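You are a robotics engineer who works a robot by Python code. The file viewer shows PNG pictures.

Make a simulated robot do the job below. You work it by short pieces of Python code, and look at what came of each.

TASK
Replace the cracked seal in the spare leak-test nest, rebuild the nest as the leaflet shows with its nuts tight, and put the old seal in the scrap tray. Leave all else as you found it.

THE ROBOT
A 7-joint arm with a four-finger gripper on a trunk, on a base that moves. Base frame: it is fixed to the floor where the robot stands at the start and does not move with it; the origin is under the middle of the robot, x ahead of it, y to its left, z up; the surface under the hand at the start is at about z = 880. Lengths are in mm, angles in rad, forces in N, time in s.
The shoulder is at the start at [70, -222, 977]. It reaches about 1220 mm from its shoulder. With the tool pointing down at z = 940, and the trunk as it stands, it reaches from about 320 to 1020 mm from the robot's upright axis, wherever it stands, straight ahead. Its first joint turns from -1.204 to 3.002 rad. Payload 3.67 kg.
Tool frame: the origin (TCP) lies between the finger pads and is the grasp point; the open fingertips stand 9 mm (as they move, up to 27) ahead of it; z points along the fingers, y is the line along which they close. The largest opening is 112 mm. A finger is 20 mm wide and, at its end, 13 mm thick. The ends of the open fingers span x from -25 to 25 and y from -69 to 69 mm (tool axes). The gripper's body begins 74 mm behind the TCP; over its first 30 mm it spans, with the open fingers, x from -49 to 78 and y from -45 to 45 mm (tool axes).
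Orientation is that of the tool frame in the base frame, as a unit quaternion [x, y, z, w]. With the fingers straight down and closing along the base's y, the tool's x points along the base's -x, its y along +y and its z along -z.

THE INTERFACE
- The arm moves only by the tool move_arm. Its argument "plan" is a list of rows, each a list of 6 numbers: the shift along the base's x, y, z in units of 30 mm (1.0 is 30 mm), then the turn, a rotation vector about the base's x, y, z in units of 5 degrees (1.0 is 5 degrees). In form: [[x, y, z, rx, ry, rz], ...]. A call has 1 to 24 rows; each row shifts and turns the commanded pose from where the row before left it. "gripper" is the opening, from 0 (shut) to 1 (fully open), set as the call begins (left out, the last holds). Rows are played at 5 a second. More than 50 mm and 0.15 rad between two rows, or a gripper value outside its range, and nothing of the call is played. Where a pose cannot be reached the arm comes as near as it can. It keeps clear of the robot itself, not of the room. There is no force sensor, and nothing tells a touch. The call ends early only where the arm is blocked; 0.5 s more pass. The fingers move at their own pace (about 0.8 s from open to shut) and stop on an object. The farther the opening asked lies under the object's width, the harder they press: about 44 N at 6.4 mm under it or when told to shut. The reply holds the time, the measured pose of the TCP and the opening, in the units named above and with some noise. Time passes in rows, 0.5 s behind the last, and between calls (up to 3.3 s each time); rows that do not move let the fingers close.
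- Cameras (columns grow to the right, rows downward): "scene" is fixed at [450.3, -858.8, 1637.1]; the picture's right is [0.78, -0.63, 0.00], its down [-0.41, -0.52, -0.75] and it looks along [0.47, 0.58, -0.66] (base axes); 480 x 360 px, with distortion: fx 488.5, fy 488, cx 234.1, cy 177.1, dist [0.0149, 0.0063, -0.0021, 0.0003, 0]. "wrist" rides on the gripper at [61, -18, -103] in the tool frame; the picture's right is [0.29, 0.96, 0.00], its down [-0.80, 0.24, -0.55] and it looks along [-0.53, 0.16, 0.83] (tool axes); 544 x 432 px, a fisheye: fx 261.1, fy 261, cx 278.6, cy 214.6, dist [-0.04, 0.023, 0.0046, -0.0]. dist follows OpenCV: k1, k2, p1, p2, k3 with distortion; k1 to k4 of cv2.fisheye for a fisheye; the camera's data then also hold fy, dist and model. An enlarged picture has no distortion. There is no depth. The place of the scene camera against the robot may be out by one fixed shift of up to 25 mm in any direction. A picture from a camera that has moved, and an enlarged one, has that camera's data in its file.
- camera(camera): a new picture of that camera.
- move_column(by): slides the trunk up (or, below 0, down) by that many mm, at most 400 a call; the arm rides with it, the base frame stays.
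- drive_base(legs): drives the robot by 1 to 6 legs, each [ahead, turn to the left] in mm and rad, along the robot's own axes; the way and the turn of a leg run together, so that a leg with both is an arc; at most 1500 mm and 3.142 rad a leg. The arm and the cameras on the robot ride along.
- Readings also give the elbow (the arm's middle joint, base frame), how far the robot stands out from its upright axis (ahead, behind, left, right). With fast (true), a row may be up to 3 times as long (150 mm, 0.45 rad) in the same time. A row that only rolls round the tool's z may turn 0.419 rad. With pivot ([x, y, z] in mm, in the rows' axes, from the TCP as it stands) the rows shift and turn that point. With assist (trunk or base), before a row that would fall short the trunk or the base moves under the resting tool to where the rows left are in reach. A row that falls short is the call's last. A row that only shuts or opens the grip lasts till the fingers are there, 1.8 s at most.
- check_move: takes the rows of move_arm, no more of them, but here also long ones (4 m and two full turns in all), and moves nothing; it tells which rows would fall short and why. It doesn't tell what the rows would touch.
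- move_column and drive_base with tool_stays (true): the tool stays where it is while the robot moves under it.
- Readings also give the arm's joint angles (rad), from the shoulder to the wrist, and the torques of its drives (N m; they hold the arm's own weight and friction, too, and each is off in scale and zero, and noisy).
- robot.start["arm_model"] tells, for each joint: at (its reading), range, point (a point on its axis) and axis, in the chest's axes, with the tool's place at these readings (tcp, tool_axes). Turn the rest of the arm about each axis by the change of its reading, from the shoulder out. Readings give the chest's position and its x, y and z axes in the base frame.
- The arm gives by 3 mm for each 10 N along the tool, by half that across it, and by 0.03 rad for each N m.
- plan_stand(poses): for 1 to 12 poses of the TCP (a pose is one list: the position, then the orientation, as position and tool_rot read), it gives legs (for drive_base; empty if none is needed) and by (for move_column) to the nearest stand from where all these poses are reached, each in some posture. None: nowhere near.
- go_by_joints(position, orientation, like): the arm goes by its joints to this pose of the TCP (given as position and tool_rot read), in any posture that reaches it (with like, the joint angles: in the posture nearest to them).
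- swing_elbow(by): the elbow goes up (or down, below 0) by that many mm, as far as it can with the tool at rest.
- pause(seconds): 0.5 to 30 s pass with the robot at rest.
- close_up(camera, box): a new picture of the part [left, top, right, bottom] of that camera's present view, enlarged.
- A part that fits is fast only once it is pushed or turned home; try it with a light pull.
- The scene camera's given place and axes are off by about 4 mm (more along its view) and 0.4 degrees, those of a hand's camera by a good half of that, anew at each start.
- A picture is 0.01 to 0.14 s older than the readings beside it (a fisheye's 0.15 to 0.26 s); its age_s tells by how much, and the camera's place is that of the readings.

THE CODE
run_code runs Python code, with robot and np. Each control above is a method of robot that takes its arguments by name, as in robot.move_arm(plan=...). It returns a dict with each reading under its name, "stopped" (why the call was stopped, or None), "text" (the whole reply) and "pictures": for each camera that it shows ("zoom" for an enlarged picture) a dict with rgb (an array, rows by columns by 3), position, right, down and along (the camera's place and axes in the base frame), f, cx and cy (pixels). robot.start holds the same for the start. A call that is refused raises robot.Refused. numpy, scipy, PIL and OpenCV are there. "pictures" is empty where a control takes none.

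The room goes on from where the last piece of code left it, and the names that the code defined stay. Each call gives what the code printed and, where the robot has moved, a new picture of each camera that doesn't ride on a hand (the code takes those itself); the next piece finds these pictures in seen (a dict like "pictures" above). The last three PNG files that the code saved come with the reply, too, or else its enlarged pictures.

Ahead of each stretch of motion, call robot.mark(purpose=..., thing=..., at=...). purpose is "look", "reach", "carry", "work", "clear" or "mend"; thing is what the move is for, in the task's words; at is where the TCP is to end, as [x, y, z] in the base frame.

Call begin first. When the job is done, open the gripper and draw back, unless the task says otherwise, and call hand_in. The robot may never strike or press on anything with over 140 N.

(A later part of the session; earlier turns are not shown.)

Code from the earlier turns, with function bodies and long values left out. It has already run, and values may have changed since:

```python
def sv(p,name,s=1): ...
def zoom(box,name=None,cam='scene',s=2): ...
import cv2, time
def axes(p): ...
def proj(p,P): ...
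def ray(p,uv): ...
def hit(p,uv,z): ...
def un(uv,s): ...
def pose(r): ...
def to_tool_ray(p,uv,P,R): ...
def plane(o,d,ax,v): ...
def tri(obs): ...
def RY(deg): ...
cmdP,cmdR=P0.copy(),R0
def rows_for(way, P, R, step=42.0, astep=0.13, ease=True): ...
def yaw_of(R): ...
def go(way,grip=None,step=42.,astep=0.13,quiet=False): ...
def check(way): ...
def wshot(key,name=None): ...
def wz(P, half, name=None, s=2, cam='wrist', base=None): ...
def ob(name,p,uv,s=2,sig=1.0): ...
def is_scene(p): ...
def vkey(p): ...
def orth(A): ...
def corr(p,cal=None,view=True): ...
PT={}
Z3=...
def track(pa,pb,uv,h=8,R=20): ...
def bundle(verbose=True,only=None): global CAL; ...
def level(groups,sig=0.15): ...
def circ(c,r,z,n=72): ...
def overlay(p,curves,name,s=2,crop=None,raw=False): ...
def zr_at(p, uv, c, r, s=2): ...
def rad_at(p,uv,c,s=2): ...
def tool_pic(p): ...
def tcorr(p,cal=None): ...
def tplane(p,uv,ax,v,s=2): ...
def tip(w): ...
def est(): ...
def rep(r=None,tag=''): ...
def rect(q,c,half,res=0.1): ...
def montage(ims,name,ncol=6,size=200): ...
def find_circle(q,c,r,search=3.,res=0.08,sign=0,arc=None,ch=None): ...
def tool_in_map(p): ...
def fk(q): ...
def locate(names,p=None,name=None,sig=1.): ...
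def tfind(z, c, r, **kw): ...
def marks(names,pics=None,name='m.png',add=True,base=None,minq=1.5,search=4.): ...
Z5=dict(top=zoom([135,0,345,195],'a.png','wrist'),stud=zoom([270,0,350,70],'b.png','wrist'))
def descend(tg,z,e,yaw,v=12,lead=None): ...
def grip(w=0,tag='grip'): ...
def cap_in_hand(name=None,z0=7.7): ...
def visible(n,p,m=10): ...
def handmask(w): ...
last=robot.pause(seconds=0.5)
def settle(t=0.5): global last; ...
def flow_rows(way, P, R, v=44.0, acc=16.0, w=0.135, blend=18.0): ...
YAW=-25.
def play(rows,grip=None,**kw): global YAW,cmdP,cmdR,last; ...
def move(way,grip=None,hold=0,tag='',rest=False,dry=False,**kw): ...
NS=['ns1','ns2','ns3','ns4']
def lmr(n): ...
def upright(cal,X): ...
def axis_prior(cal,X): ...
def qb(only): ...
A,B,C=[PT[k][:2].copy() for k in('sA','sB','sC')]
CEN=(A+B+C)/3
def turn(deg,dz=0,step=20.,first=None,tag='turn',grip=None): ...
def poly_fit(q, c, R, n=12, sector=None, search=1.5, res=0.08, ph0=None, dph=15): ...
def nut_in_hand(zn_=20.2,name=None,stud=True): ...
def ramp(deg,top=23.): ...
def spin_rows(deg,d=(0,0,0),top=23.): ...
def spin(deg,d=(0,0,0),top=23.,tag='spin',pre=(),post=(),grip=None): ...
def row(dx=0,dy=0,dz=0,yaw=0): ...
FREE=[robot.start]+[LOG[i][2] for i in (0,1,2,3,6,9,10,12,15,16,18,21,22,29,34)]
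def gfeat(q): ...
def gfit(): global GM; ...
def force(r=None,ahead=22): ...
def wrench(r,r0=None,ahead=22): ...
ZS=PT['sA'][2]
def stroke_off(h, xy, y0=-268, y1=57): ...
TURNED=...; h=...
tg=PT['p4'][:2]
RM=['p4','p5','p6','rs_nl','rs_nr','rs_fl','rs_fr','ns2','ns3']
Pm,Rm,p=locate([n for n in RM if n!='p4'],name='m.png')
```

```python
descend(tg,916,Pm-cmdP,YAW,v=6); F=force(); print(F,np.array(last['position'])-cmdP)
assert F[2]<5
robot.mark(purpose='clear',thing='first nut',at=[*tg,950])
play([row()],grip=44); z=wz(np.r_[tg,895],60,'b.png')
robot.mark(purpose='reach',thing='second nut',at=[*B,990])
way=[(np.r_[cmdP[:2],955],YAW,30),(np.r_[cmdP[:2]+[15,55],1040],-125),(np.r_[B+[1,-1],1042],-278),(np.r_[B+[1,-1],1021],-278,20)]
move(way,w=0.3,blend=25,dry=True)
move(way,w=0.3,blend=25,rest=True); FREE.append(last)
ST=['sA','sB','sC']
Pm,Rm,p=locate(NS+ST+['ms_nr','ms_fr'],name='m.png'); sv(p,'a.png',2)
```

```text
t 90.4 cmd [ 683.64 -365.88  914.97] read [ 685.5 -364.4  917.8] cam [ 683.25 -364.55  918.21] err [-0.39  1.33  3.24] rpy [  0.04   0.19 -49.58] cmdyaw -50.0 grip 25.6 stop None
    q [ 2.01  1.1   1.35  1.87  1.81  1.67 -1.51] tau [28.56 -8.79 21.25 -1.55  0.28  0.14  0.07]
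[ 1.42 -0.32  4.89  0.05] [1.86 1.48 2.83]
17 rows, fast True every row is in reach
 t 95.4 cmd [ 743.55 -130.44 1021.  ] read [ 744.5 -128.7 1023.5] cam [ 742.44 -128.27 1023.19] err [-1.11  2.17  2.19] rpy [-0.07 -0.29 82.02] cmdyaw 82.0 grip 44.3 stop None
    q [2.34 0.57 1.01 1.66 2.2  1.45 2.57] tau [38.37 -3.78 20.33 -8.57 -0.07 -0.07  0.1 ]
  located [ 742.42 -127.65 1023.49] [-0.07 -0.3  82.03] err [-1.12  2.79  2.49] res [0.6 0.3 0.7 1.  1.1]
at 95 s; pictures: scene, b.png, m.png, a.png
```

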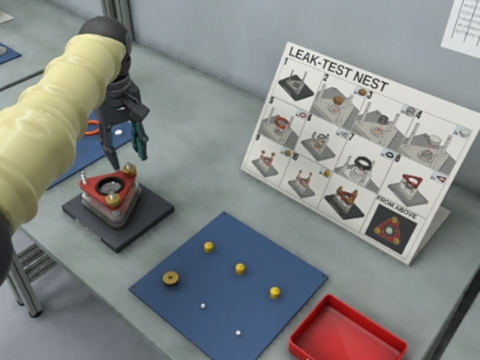

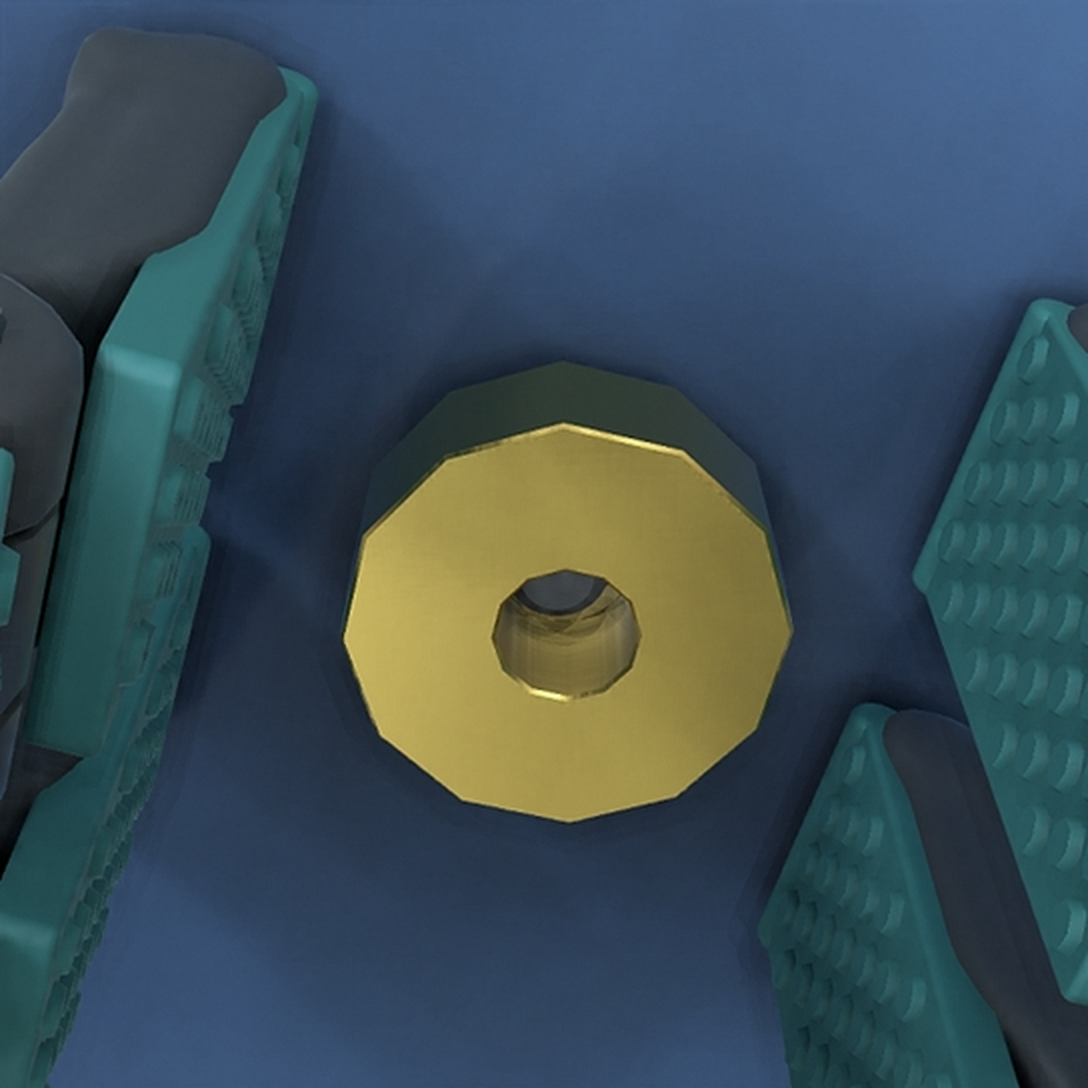

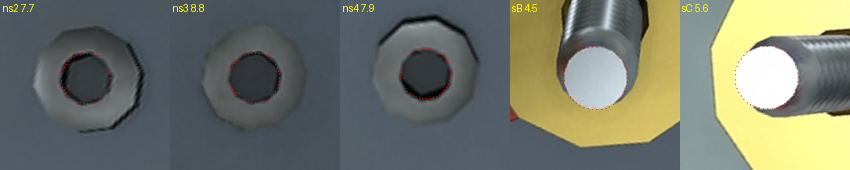

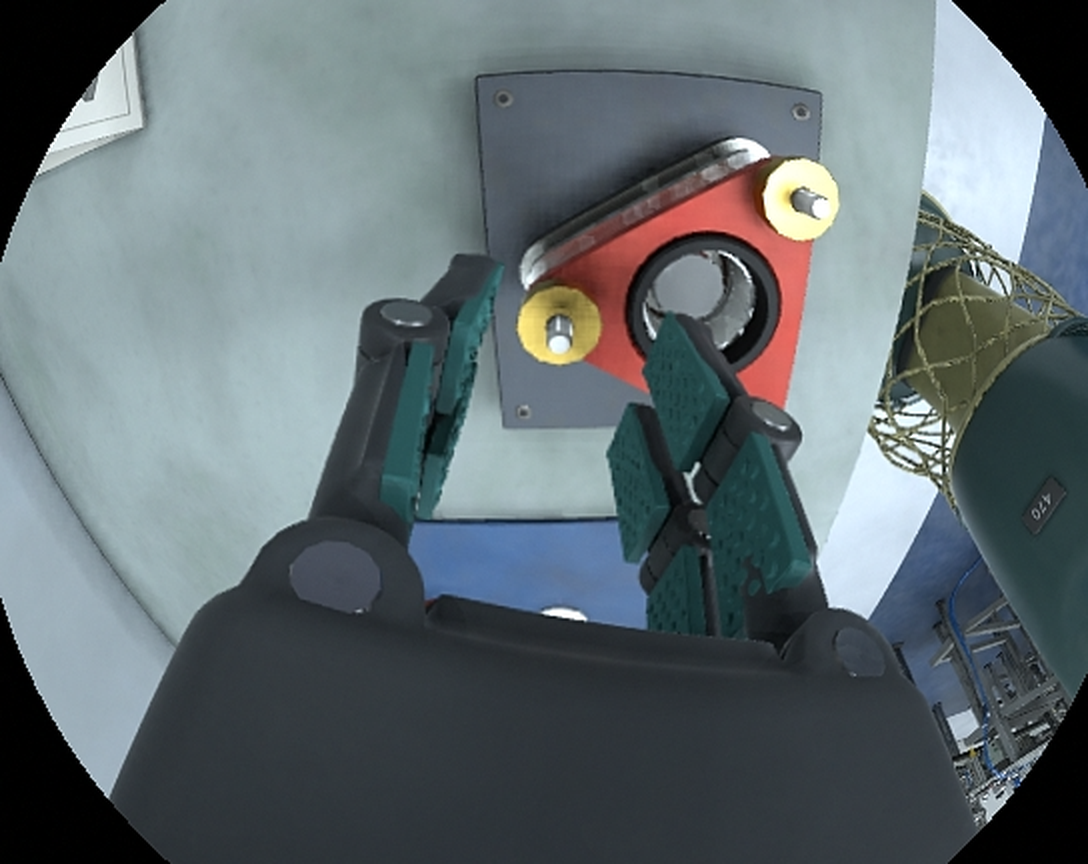

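```python
for zz in (20.2,22,24): print(zz,poly_fit(tcorr(z),[0,0,zz],14,search=2.5)[:3])
def unscrew(S,e,y0,y1,thing):
    # S: the stud's place; e: the hand's offset from its command
    descend(S,990.3,e,YAW); xy=S-0.55*e[:2]
    robot.mark(purpose='work',thing=thing,at=[*S,999])
    d=np.r_[xy-cmdP[:2],5.2]
    rows=[row(),row(yaw=6),row(yaw=12)]+spin_rows(y1-YAW-18,d,21)
    r=play(rows,0,fast=True); assert not r['stopped'],r['text']
    print('t',r['time_s'],'end',r['position'],'cmd',cmdP,'F',force(),'w',r['grip_width'],'q',r['joint angles'])
    X,ph,h=nut_in_hand()
    for i in range(5):
        h2,F=stroke_off(h,xy,y0,y1); print(i+2,h-h2)
        if F[2]>-3 and h-h2>2.0: return h2
        h=h2
    return None
print(robot.check_move(plan=[row(dz=-33),row(yaw=110),row(yaw=110),row(yaw=104)])['text'])
h=unscrew(B,Pm-cmdP,-278,46,'second nut'); print(h)
```

```text
20.2 (array([-2.1 ,  0.94, 20.2 ]), np.float64(12.0), np.float64(3.616653439429911))
22 (array([-2.1 ,  1.34, 22.  ]), np.float64(12.0), np.float64(2.8240081030839788))
24 (array([-2.5 ,  2.06, 24.  ]), np.float64(23.0), np.float64(1.9602305681967889))
every row is in reach
 t 96.6 cmd [ 743.67 -132.23  987.81] read [ 744.7 -131.2  988.1] cam [ 741.57 -129.37  989.44] err [-2.1   2.86  1.62] rpy [-0.02 -0.22 82.  ] cmdyaw 82.0 grip 44.3 stop None
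    q [2.31 0.58 0.99 1.69 2.16 1.41 2.59] tau [39.07 -3.28 20.75 -8.36 -0.02 -0.05  0.08]
t 101.0 end [743.7, -130.3, 992.5] cmd [ 743.16 -130.98  993.01] F [-0.36 -1.19 -6.43  0.11] w 25.4 q [1.866, 0.674, 1.628, 1.688, 1.834, 1.782, -2.894]
  nut in hand [-0.34  0.38 20.2 ] phase 15 q 3.1 stud over nut 13.5 (q 2.9)
t 109.0 at grip [ 743.6 -130.4  993. ] end [744.9, -130.3, 992.3] cmd [ 743.16 -130.98  995.51] F [ 2.26  2.04 -6.2   0.21] w 25.5 q1 1.862
  nut in hand [ 1.26 -0.02 20.2 ] phase 20 q 3.8 stud over nut 12.2 (q 2.8)
2 1.3259696142296775
t 117.1 at grip [ 743.8 -130.5  992.9] end [744.8, -130.5, 995.4] cmd [ 743.16 -130.98  996.84] F [ 0.11  0.25 -9.25  0.1 ] w 25.1 q1 1.862
  nut in hand [ 0.7  -0.02 20.2 ] phase 28 q 3.3 stud over nut 10.9 (q 3.0)
3 1.3302141003957928
t 125.2 at grip [ 744.4 -130.3  995. ] end [744.8, -130.9, 996.0] cmd [ 743.16 -130.98  998.17] F [ -1.4    0.3  -11.98  -0.03] w 25.2 q1 1.862
  nut in hand [ 0.46  0.06 20.2 ] phase 5 q 3.5 stud over nut 9.7 (q 3.0)
4 1.1176251369842163
t 133.4 at grip [ 744.5 -130.9  996. ] end [743.5, -130.9, 1000.8] cmd [ 743.16 -130.98  999.29] F [-0.09  0.11 -0.47  0.16] w 25.4 q1 1.902
  nut in hand [ 0.46  0.14 20.2 ] phase 13 q 3.8 stud over nut 6.1 (q 2.9)
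5 3.6839161727947243
6.0501325314770575
at 133 s; pictures: scene, 355_zoom.png, 358_zoom.png, 361_zoom.png
```

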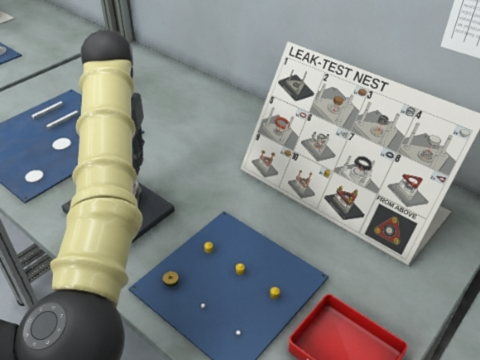

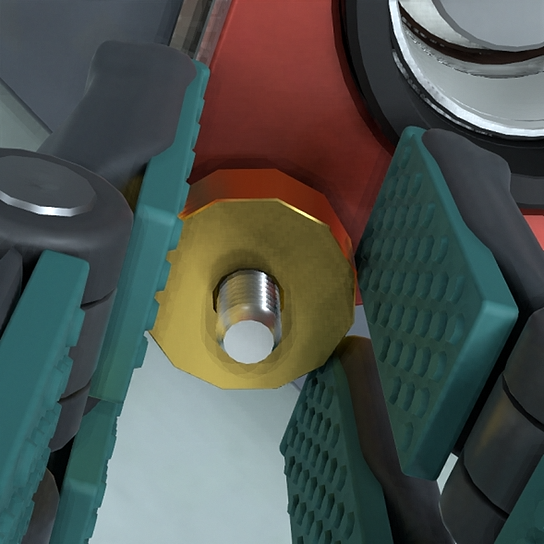

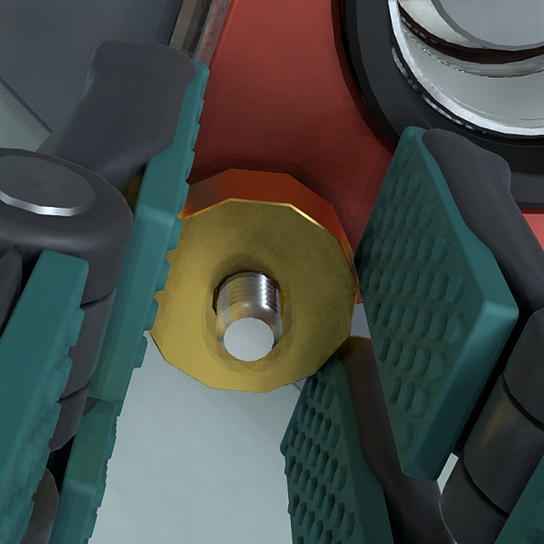

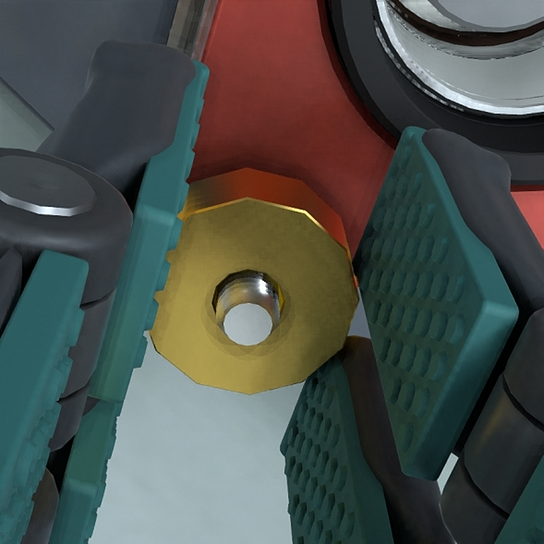

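```python
tg=PT['p5'][:2]; robot.mark(purpose='carry',thing='second nut',at=[*tg,917])
move([(np.r_[cmdP[:2],1021],YAW,8),(np.r_[cmdP[:2],1048],YAW,30),(np.r_[tg+[5,90],1030],-35),(np.r_[tg+[0.5,-1],970],-50),(np.r_[tg+[0.5,-1],928],-50,25)],blend=25,w=0.25,rest=True)
FREE.append(last)
Pm,Rm,p=locate([n for n in RM if n not in('p4','p5')],name='m.png'); X,ph,_=nut_in_hand(stud=False); sv(p,'a.png',2)
zq=wz(PT['p4'],45,'b.png')
```

```text
t 137.5 cmd [ 698.21 -444.52  928.  ] read [ 698.2 -444.1  931.4] cam [ 696.55 -444.36  931.29] err [-1.66  0.15  3.29] rpy [  0.27  -0.19 -50.17] cmdyaw -50.0 grip 0.0 stop None
    q [ 2.05  1.16  1.31  1.78  1.79  1.7  -1.66] tau [ 30.07 -12.23  23.16  -2.51  -0.05  -0.03   0.07]
  located [ 696.91 -444.16  930.84] [  0.27  -0.18 -50.14] err [-1.31  0.36  2.84] res [0.1 0.1]
  nut in hand [-0.9   2.38 20.2 ] phase 17 q 1.7
at 138 s; pictures: scene, m.png, a.png, b.png
```

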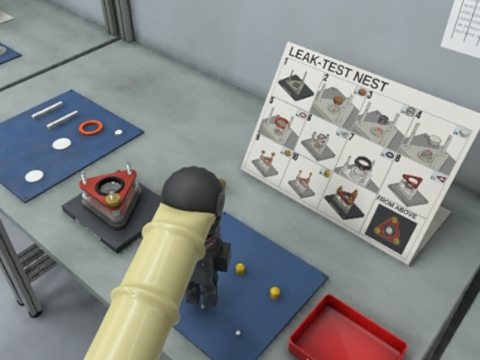

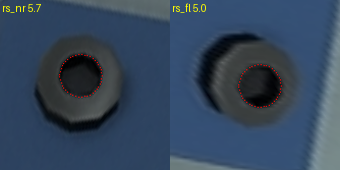

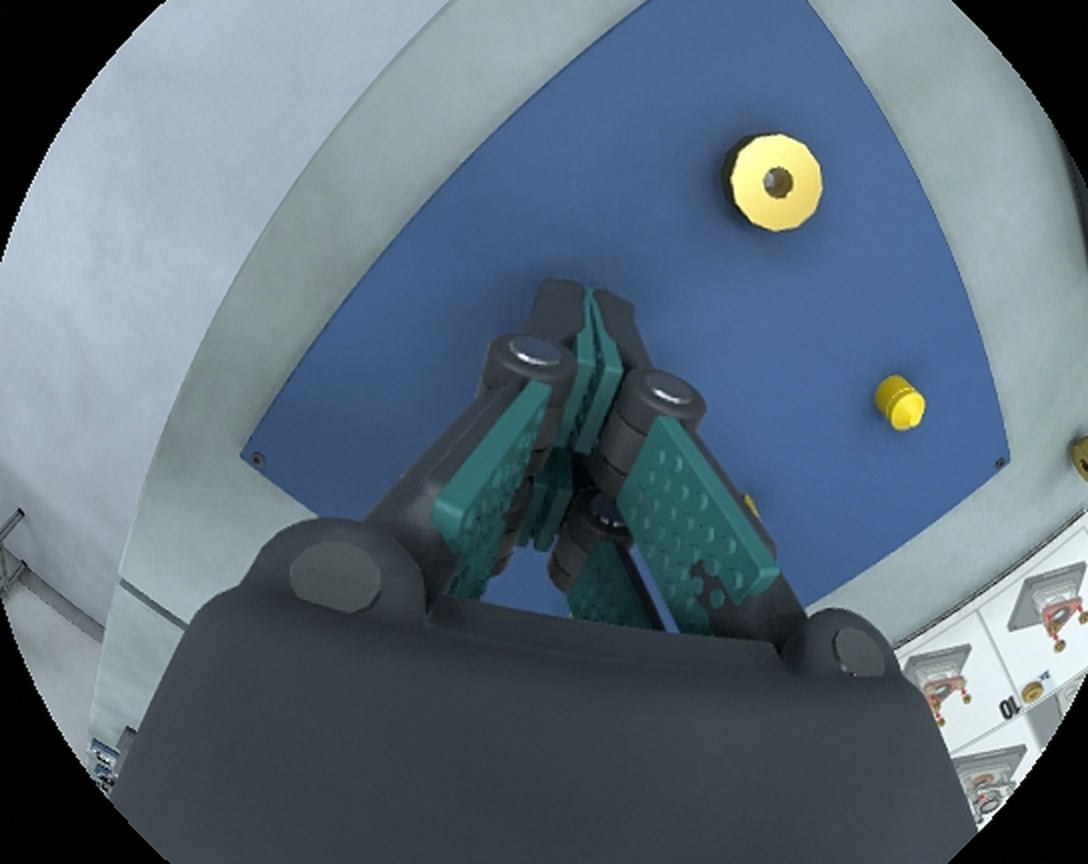

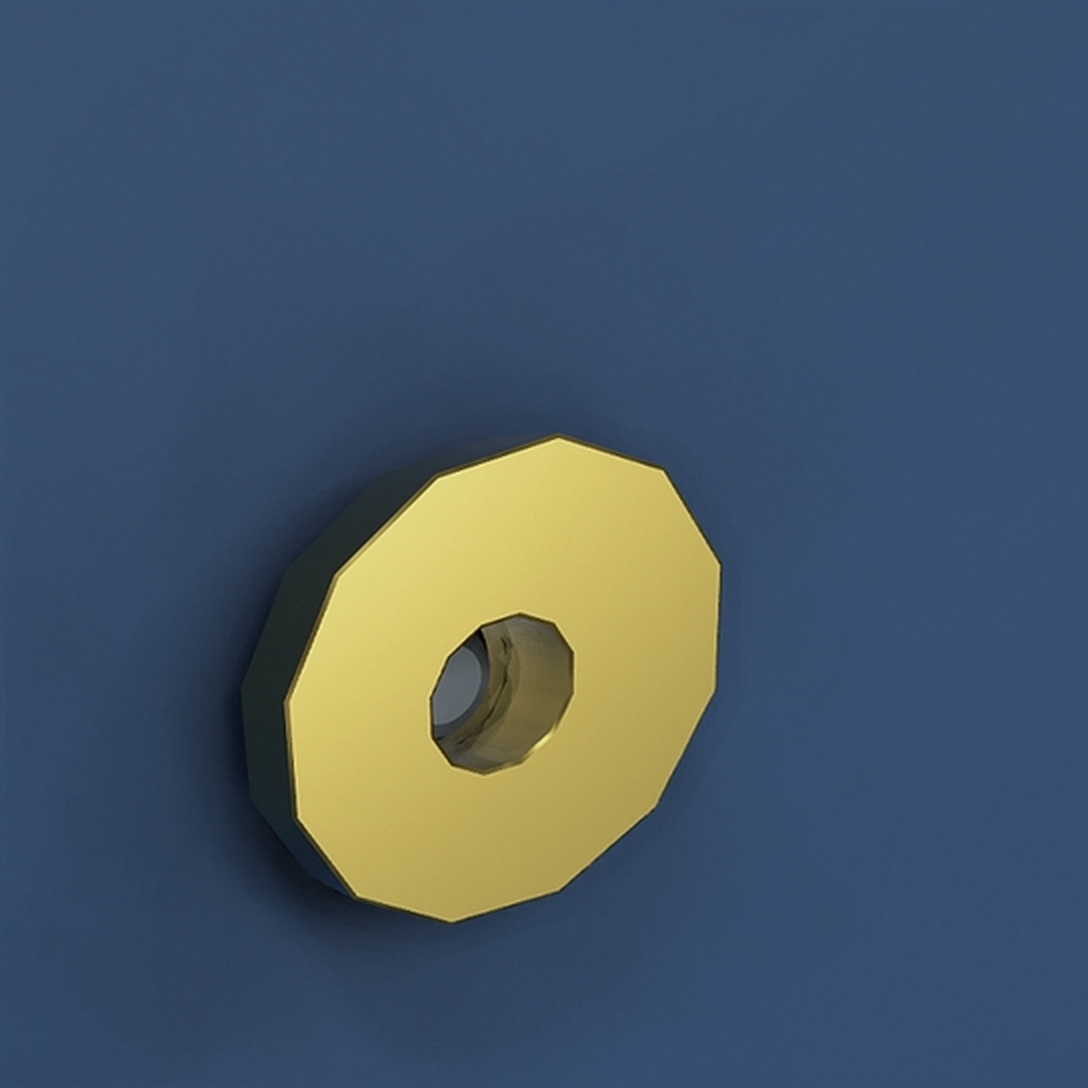

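```python
FREE.pop()
zoom([195,155,255,215],'a.png'); zq2=zoom([490,190,544,265],'b.png','wrist'); zoom([60,150,180,255],'c.png')
print(hit(corr(p),(541,229),892))
print(last['text'])
```

```text
[ 900.66 -223.73  892.  ]
time_s: 137.5
position: [698.2, -444.1, 931.4]
tool_rot: [0.424, 0.906, 0.002, 0.002]
grip_width: 0.0
joint angles: [2.049, 1.162, 1.311, 1.78, 1.787, 1.703, -1.656]
joint torques: [30.07, -12.23, 23.16, -2.51, -0.05, -0.03, 0.07]
elbow: [285.0, -683.5, 1078.4]
trunk travel left (down, up): [-425.0, 415.0]
robot x, y, heading: [-2.2, -1.1, 0.006]
stands out: [754.0, 280.0, 300.0, 772.0]
chest position: [0.7, -0.9, 976.7]
chest axes: [[1.0, 0.0, -0.0003], [0.0, 1.0, 0.0008], [0.0003, -0.0008, 1.0]]
at 138 s; pictures: a.png, b.png, c.png
```

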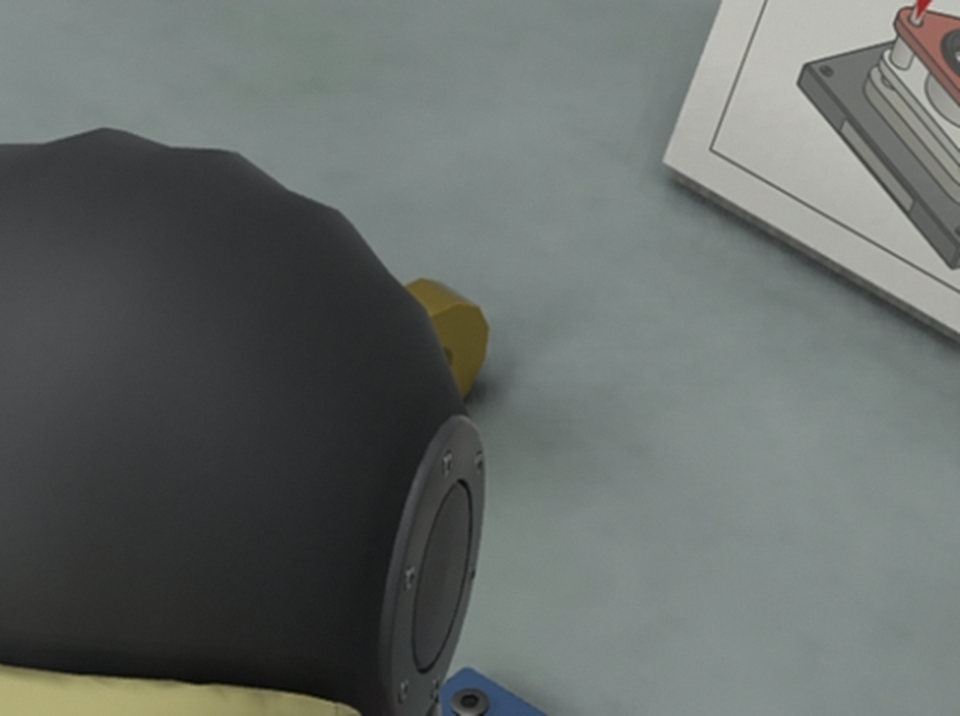

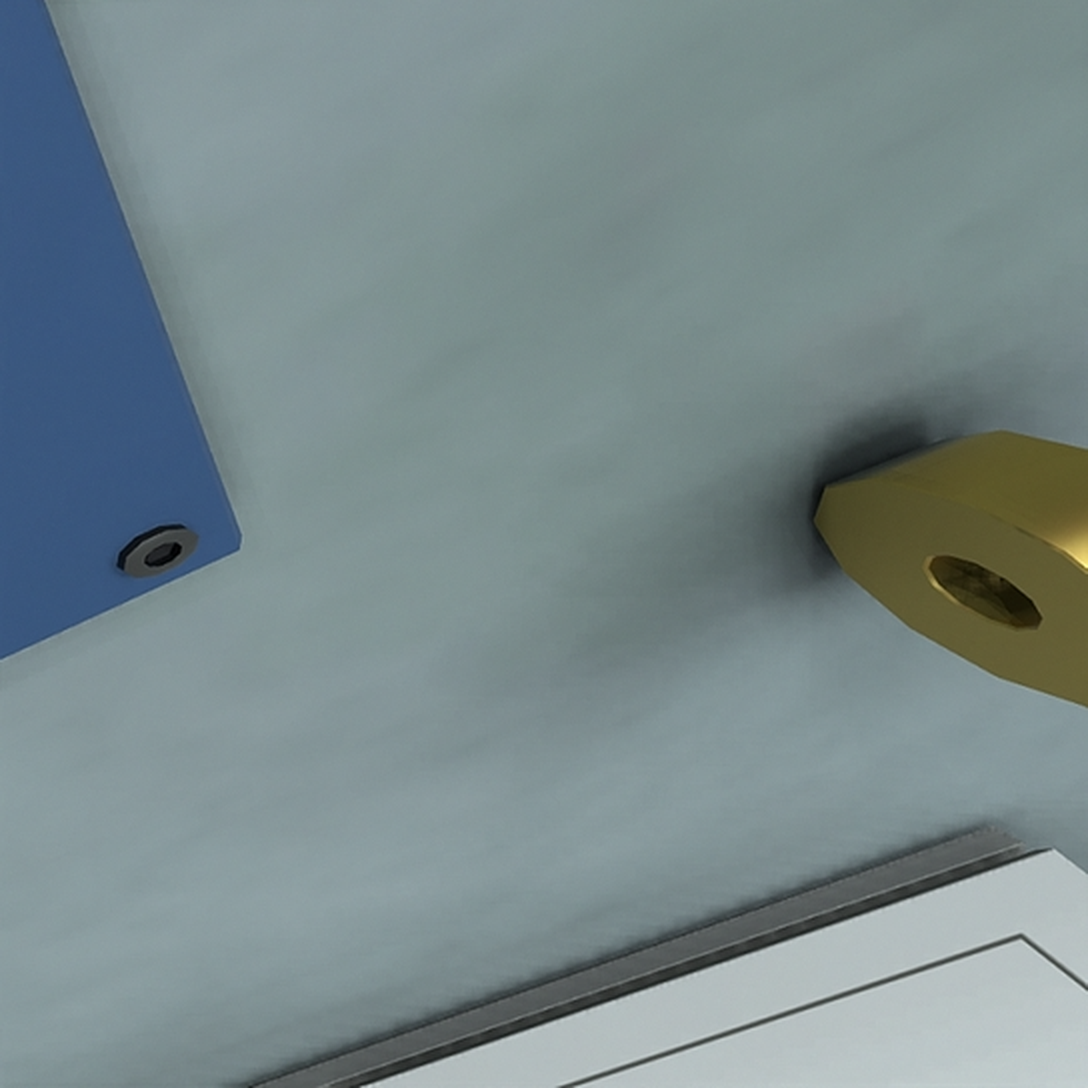

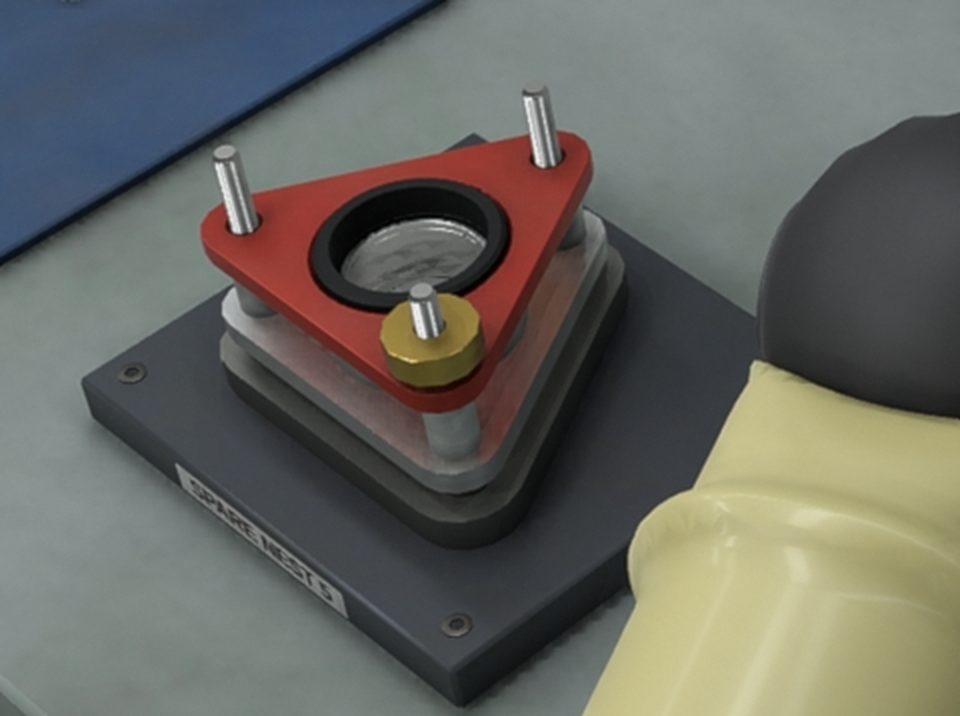

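```python
q=corr(zq2)
a=hit(q,un((824,489),2),882); b=hit(q,un((815,520),2),882); print(a,b,np.linalg.norm(a-b))
zs1=zoom([195,155,255,215]); print(tri([(q,un((985,592),2)),(corr(zs1),un((441,360),2))]))
zs2=zoom([70,155,150,215],'a.png',s=2.5)
cv=[]
for c in (A,B): cv+=[circ(c,3,985),circ(c,5,958.5),circ(c,5,960.5)]
cv+=[circ(C,3,985),circ(C,14,970.4),circ(C,14,960.4)]
overlay(zs2,cv,'a.png',2.5)
for zz in (895.6,896.6,897.6): X,ph,s,v=poly_fit(corr(zq),np.r_[PT['p4'][:2],zz],14,search=2.5); print(zz,X-PT['p4'],s)
```

```text
[ 899.14 -224.56  882.  ] [ 904.15 -224.67  882.  ] 5.008793442061376
(array([ 911.06, -218.93,  891.11]), [np.float64(0.01), np.float64(0.01)])
895.6 [1.26 1.42 4.9 ] 4.147354398526432
896.6 [0.94 1.1  5.9 ] 5.622671700056487
897.6 [0.62 0.78 6.9 ] 5.3422894207480915
at 138 s; pictures: a.png
```

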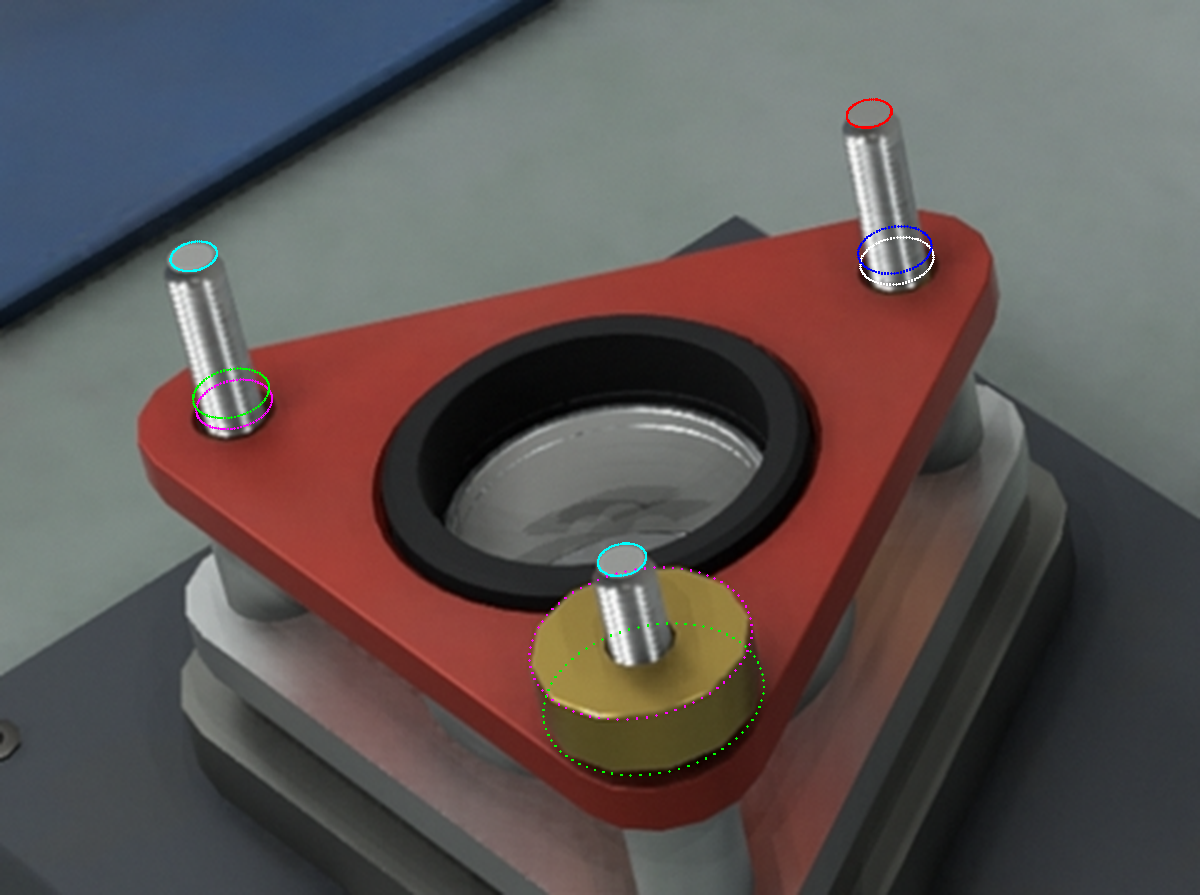

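```python
robot.mark(purpose='mend',thing='fallen nut',at=[905,-262,950])
way=[(np.r_[cmdP[:2],975],YAW,30),([895,-285,980],-90),([903,-268,955],-90,25)]
move(way,blend=30,dry=True); move(way,blend=30,rest=True); FREE.append(last)
Pm,Rm,p=locate(['rs_fl','ns3','ns4','ns2','ms_fr'],name=None); sv(p,'a.png',2)
zq3=wz([908,-214,895],45,'b.png'); zs1=zoom([195,155,255,215],'c.png')
```

```text
10 rows, fast False every row is in reach
 t 140.9 cmd [ 903. -268.  955.] read [ 904.1 -267.6  956.3] cam [ 902.39 -267.28  956.56] err [-0.61  0.72  1.56] rpy [  0.07   0.06 -90.08] cmdyaw -90.0 grip 0.0 stop None
    q [ 1.96  0.63  1.31  1.24  1.87  1.64 -0.99] tau [47.77 -2.32 21.9  -3.47 -0.01 -0.04  0.16]
  located [ 901.97 -266.65  956.96] [  0.03   0.11 -90.05] err [-1.03  1.35  1.96] res [0.4 0.7]
at 141 s; pictures: scene, a.png, b.png, c.png
```

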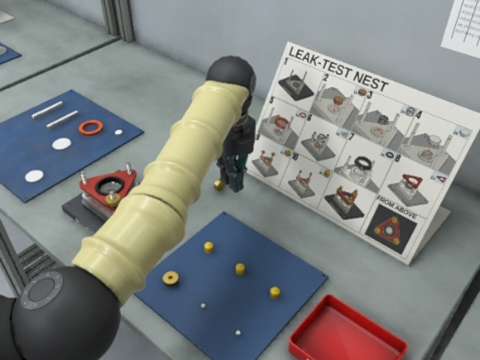

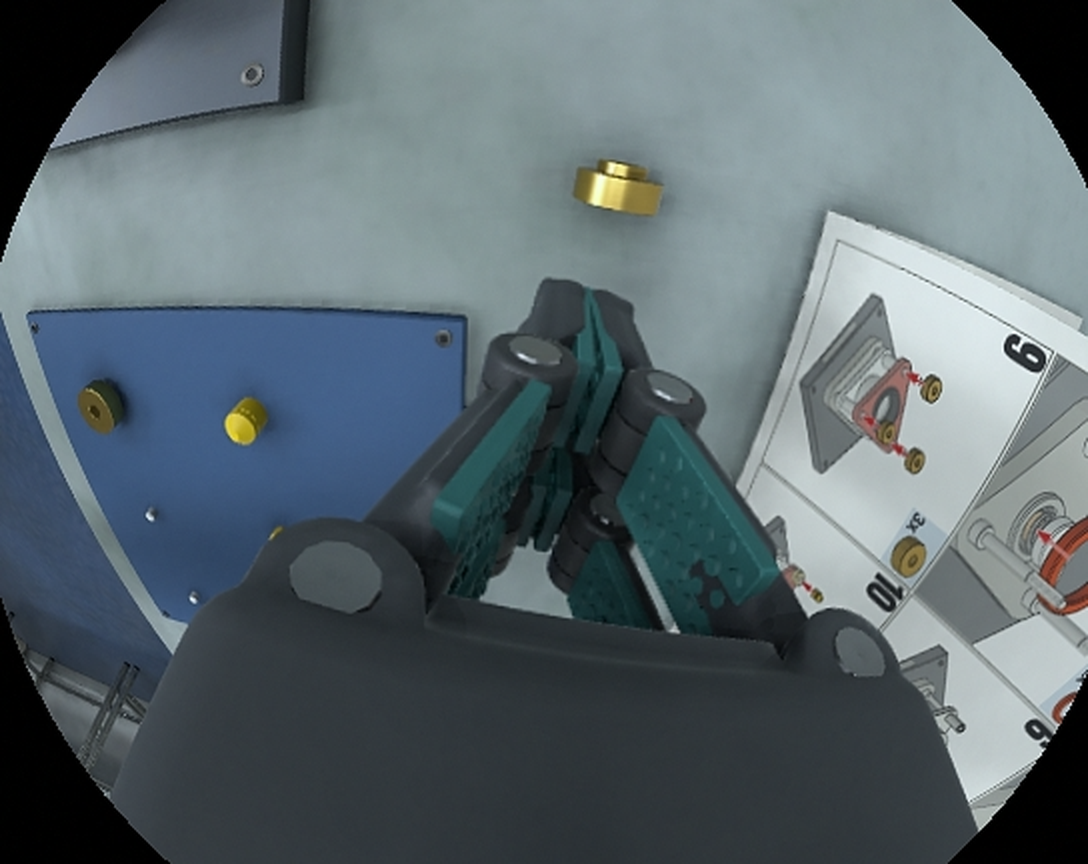

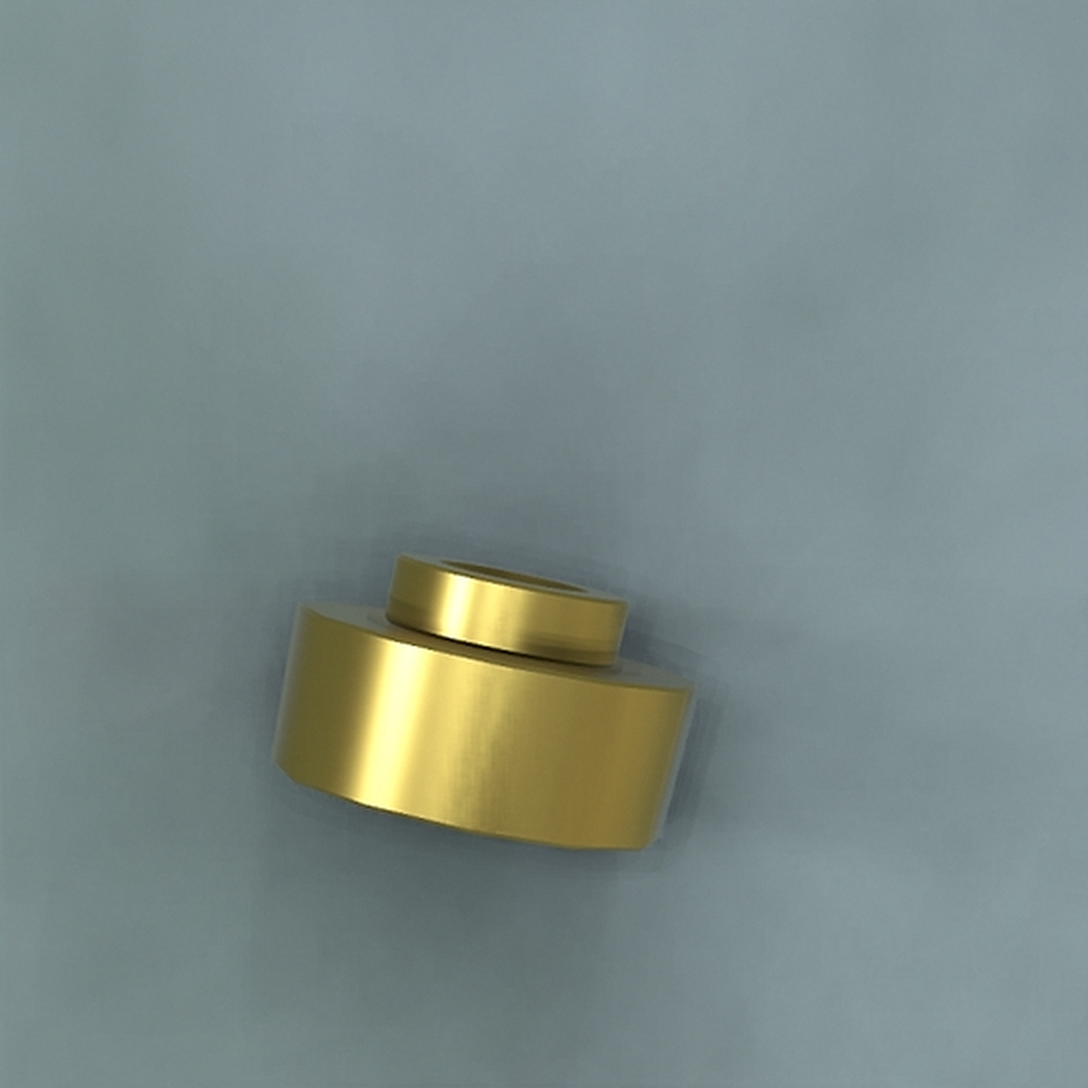

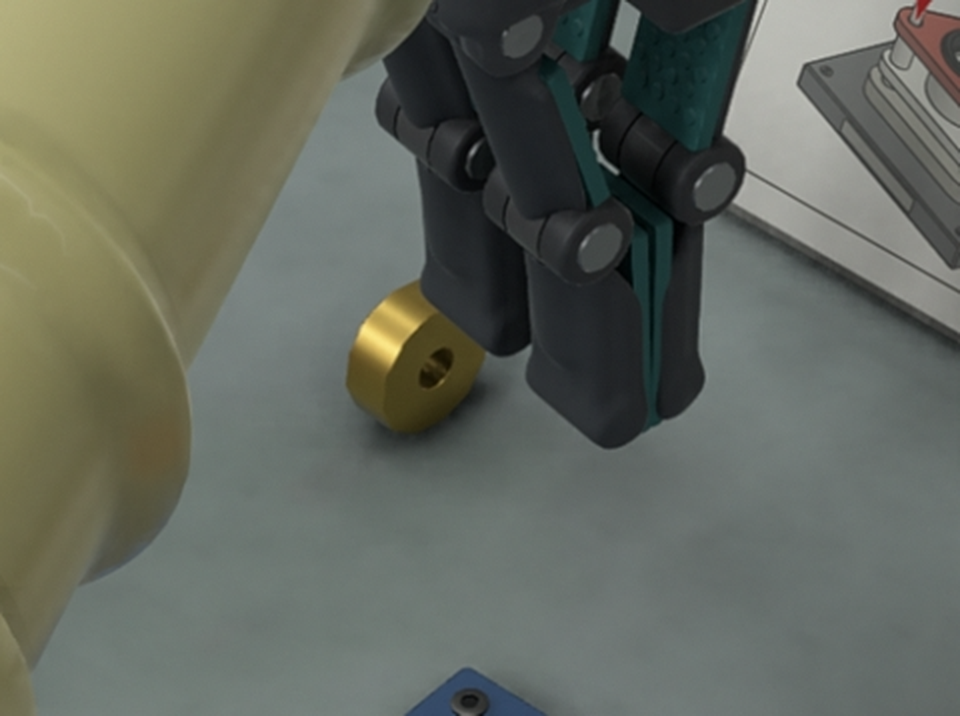

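```python
q=corr(zq3)
Xc,e=tri([(q,un((467,800),2)),(corr(zs1),un((435,368),2))]); print(Xc,e)
a=hit(q,un((277,765),2),Xc[2]); b=hit(q,un((655,845),2),Xc[2]); print(a,b,np.linalg.norm(a-b))
a2=hit(q,un((300,603),2),Xc[2]); b2=hit(q,un((693,685),2),Xc[2]); print(a2,b2)
t=(b-a+b2-a2); t/=np.linalg.norm(t); n=np.array([-t[1],t[0],0]); n*=np.sign(n[1]); print(n)
yw=np.degrees(np.arctan2(-n[1],-n[0])); print(yw)
e=Pm-cmdP; zt=Xc[2]+8+26
s0=Xc-n*(25+8); s1=Xc-n*(25-14)
move([(np.r_[s0[:2],zt+6]-e,yw,15),(np.r_[s0[:2],zt]-e,yw,10),(np.r_[s1[:2],zt]-e,yw,3)],blend=4,rest=True); print(force())
wshot('h','a.png'); zoom([190,150,250,210],'c.png')
```

```text
[ 907.39 -222.14  893.52] [np.float64(0.09), np.float64(0.09)]
[ 894.02 -223.89  893.52] [ 921.27 -221.09  893.52] 27.39585456092931
[ 892.48 -214.03  893.52] [ 919.74 -210.98  893.52]
[-0.11  0.99  0.  ]
-83.8816224053485
 t 144.1 cmd [ 909.59 -234.42  925.56] read [ 909.7 -235.3  927.7] cam [ 909.17 -234.99  927.01] err [-0.43 -0.57  1.44] rpy [ -0.14   0.05 -84.13] cmdyaw -83.9 grip 0.0 stop None
    q [ 1.92  0.59  1.31  1.23  1.86  1.61 -1.06] tau [48.24 -1.47 21.53 -3.34 -0.06 -0.09  0.04]
[-0.15  0.16  0.61  0.02]
at 144 s; pictures: scene, a.png, c.png
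```

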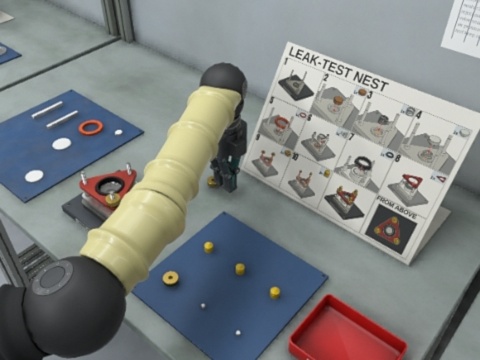

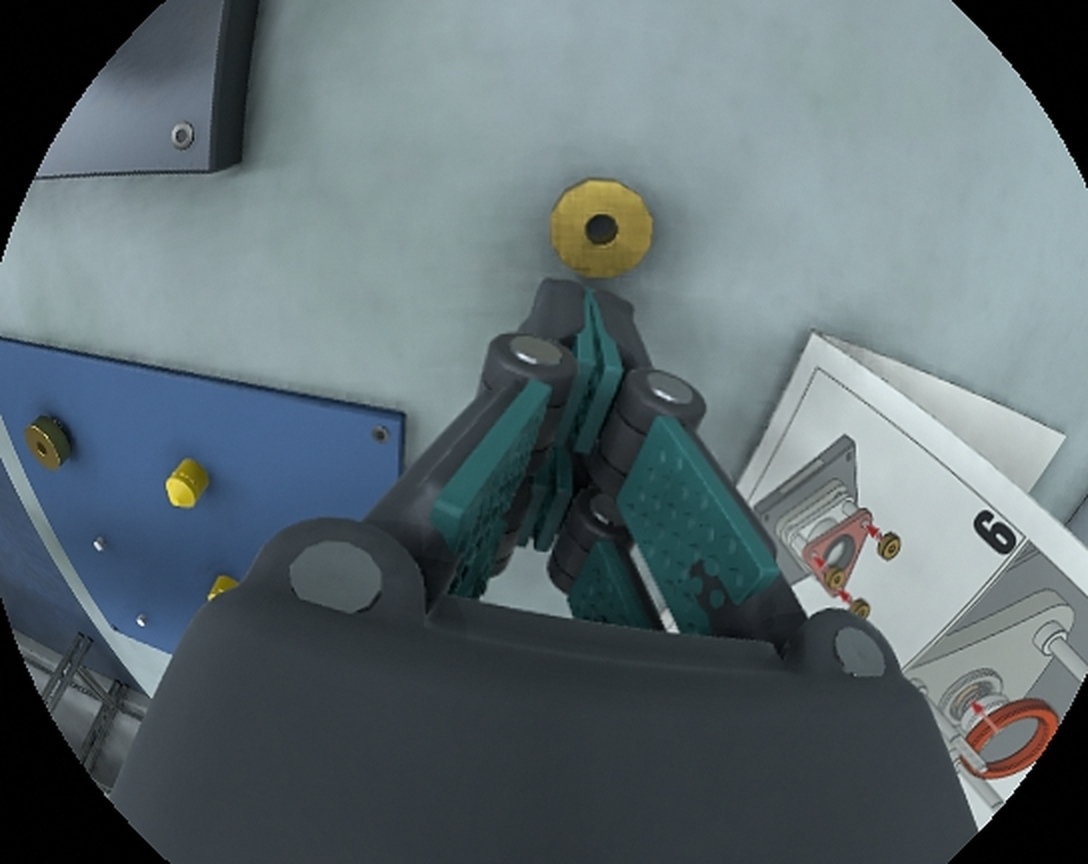

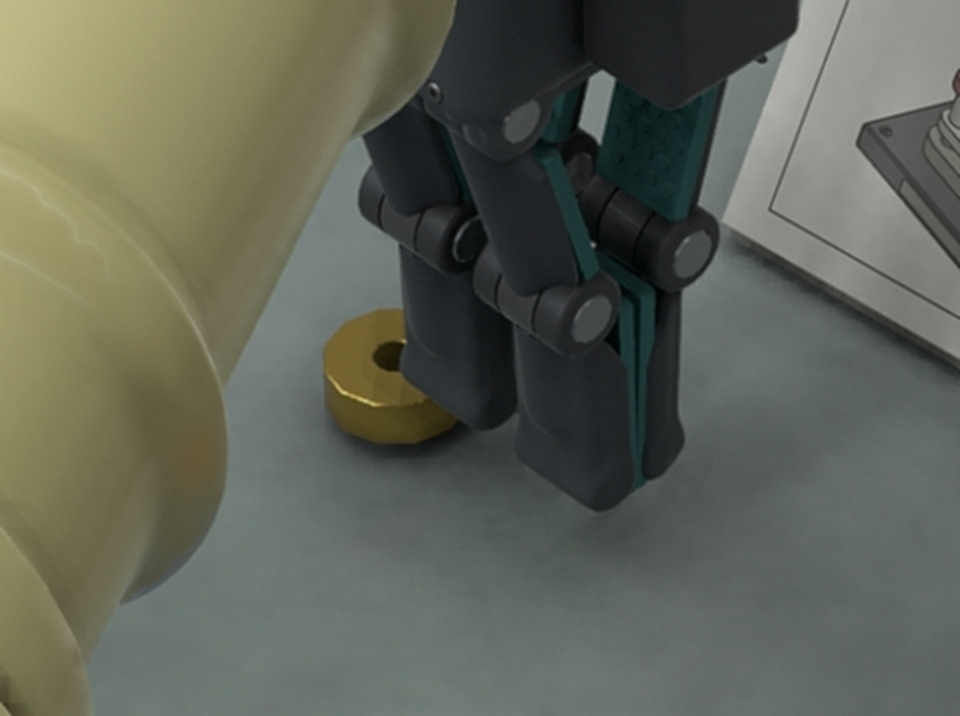

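```python
Pm,Rm,p=locate(['rs_fl','ns3','ns4','p5','p6'],name=None)
zq4=wz(hit(corr(p),(301,114),893.7),45); c0=hit(corr(p),(300.5,114),893.7)
X,ph,s,v=poly_fit(corr(zq4),c0,14,search=2.5); print(X,ph,s); NUTB=X
def radial(q,c,z,r0,r1,arcs,res=0.05):
    rr=np.arange(r0,r1,res); th=np.radians(np.concatenate([np.arange(a,b,2.) for a,b in arcs]))
    Pts=np.stack([c[0]+np.outer(np.cos(th),rr),c[1]+np.outer(np.sin(th),rr),np.full((len(th),len(rr)),z)],-1)
    u=proj(q,Pts.reshape(-1,3)).astype(np.float32).reshape(len(th),len(rr),2)
    return cv2.remap(q['rgb'].astype(np.float32),u[...,0],u[...,1],cv2.INTER_LINEAR),rr
ims=[]
for zz in (956.7,958.5):
  for pp in (Z5['top'],Z3['nest'],zs2):
    im,g=rect(corr(pp),np.r_[CEN,zz],70,0.2); im=np.ascontiguousarray(im)
    for r_ in (22,27): cv2.circle(im,(350,350),int(r_/0.2),(0,255,255),1)
    for c in (A,B,C): cv2.circle(im,tuple(np.round(350+(c-CEN)/0.2).astype(int)),int(13/0.2),(0,255,0),1)
    ims.append((str(zz),im[::-1]))
montage(ims,'a.png',3,520)
```

```text
located [ 909.45 -233.93  926.93] [ -0.13   0.07 -84.1 ] err [-0.14  0.49  1.37] res [0.1 0.6 0.3 0.7]
[ 904.94 -194.31  893.7 ] 7.0 2.692473928815085
at 144 s; pictures: a.png
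```

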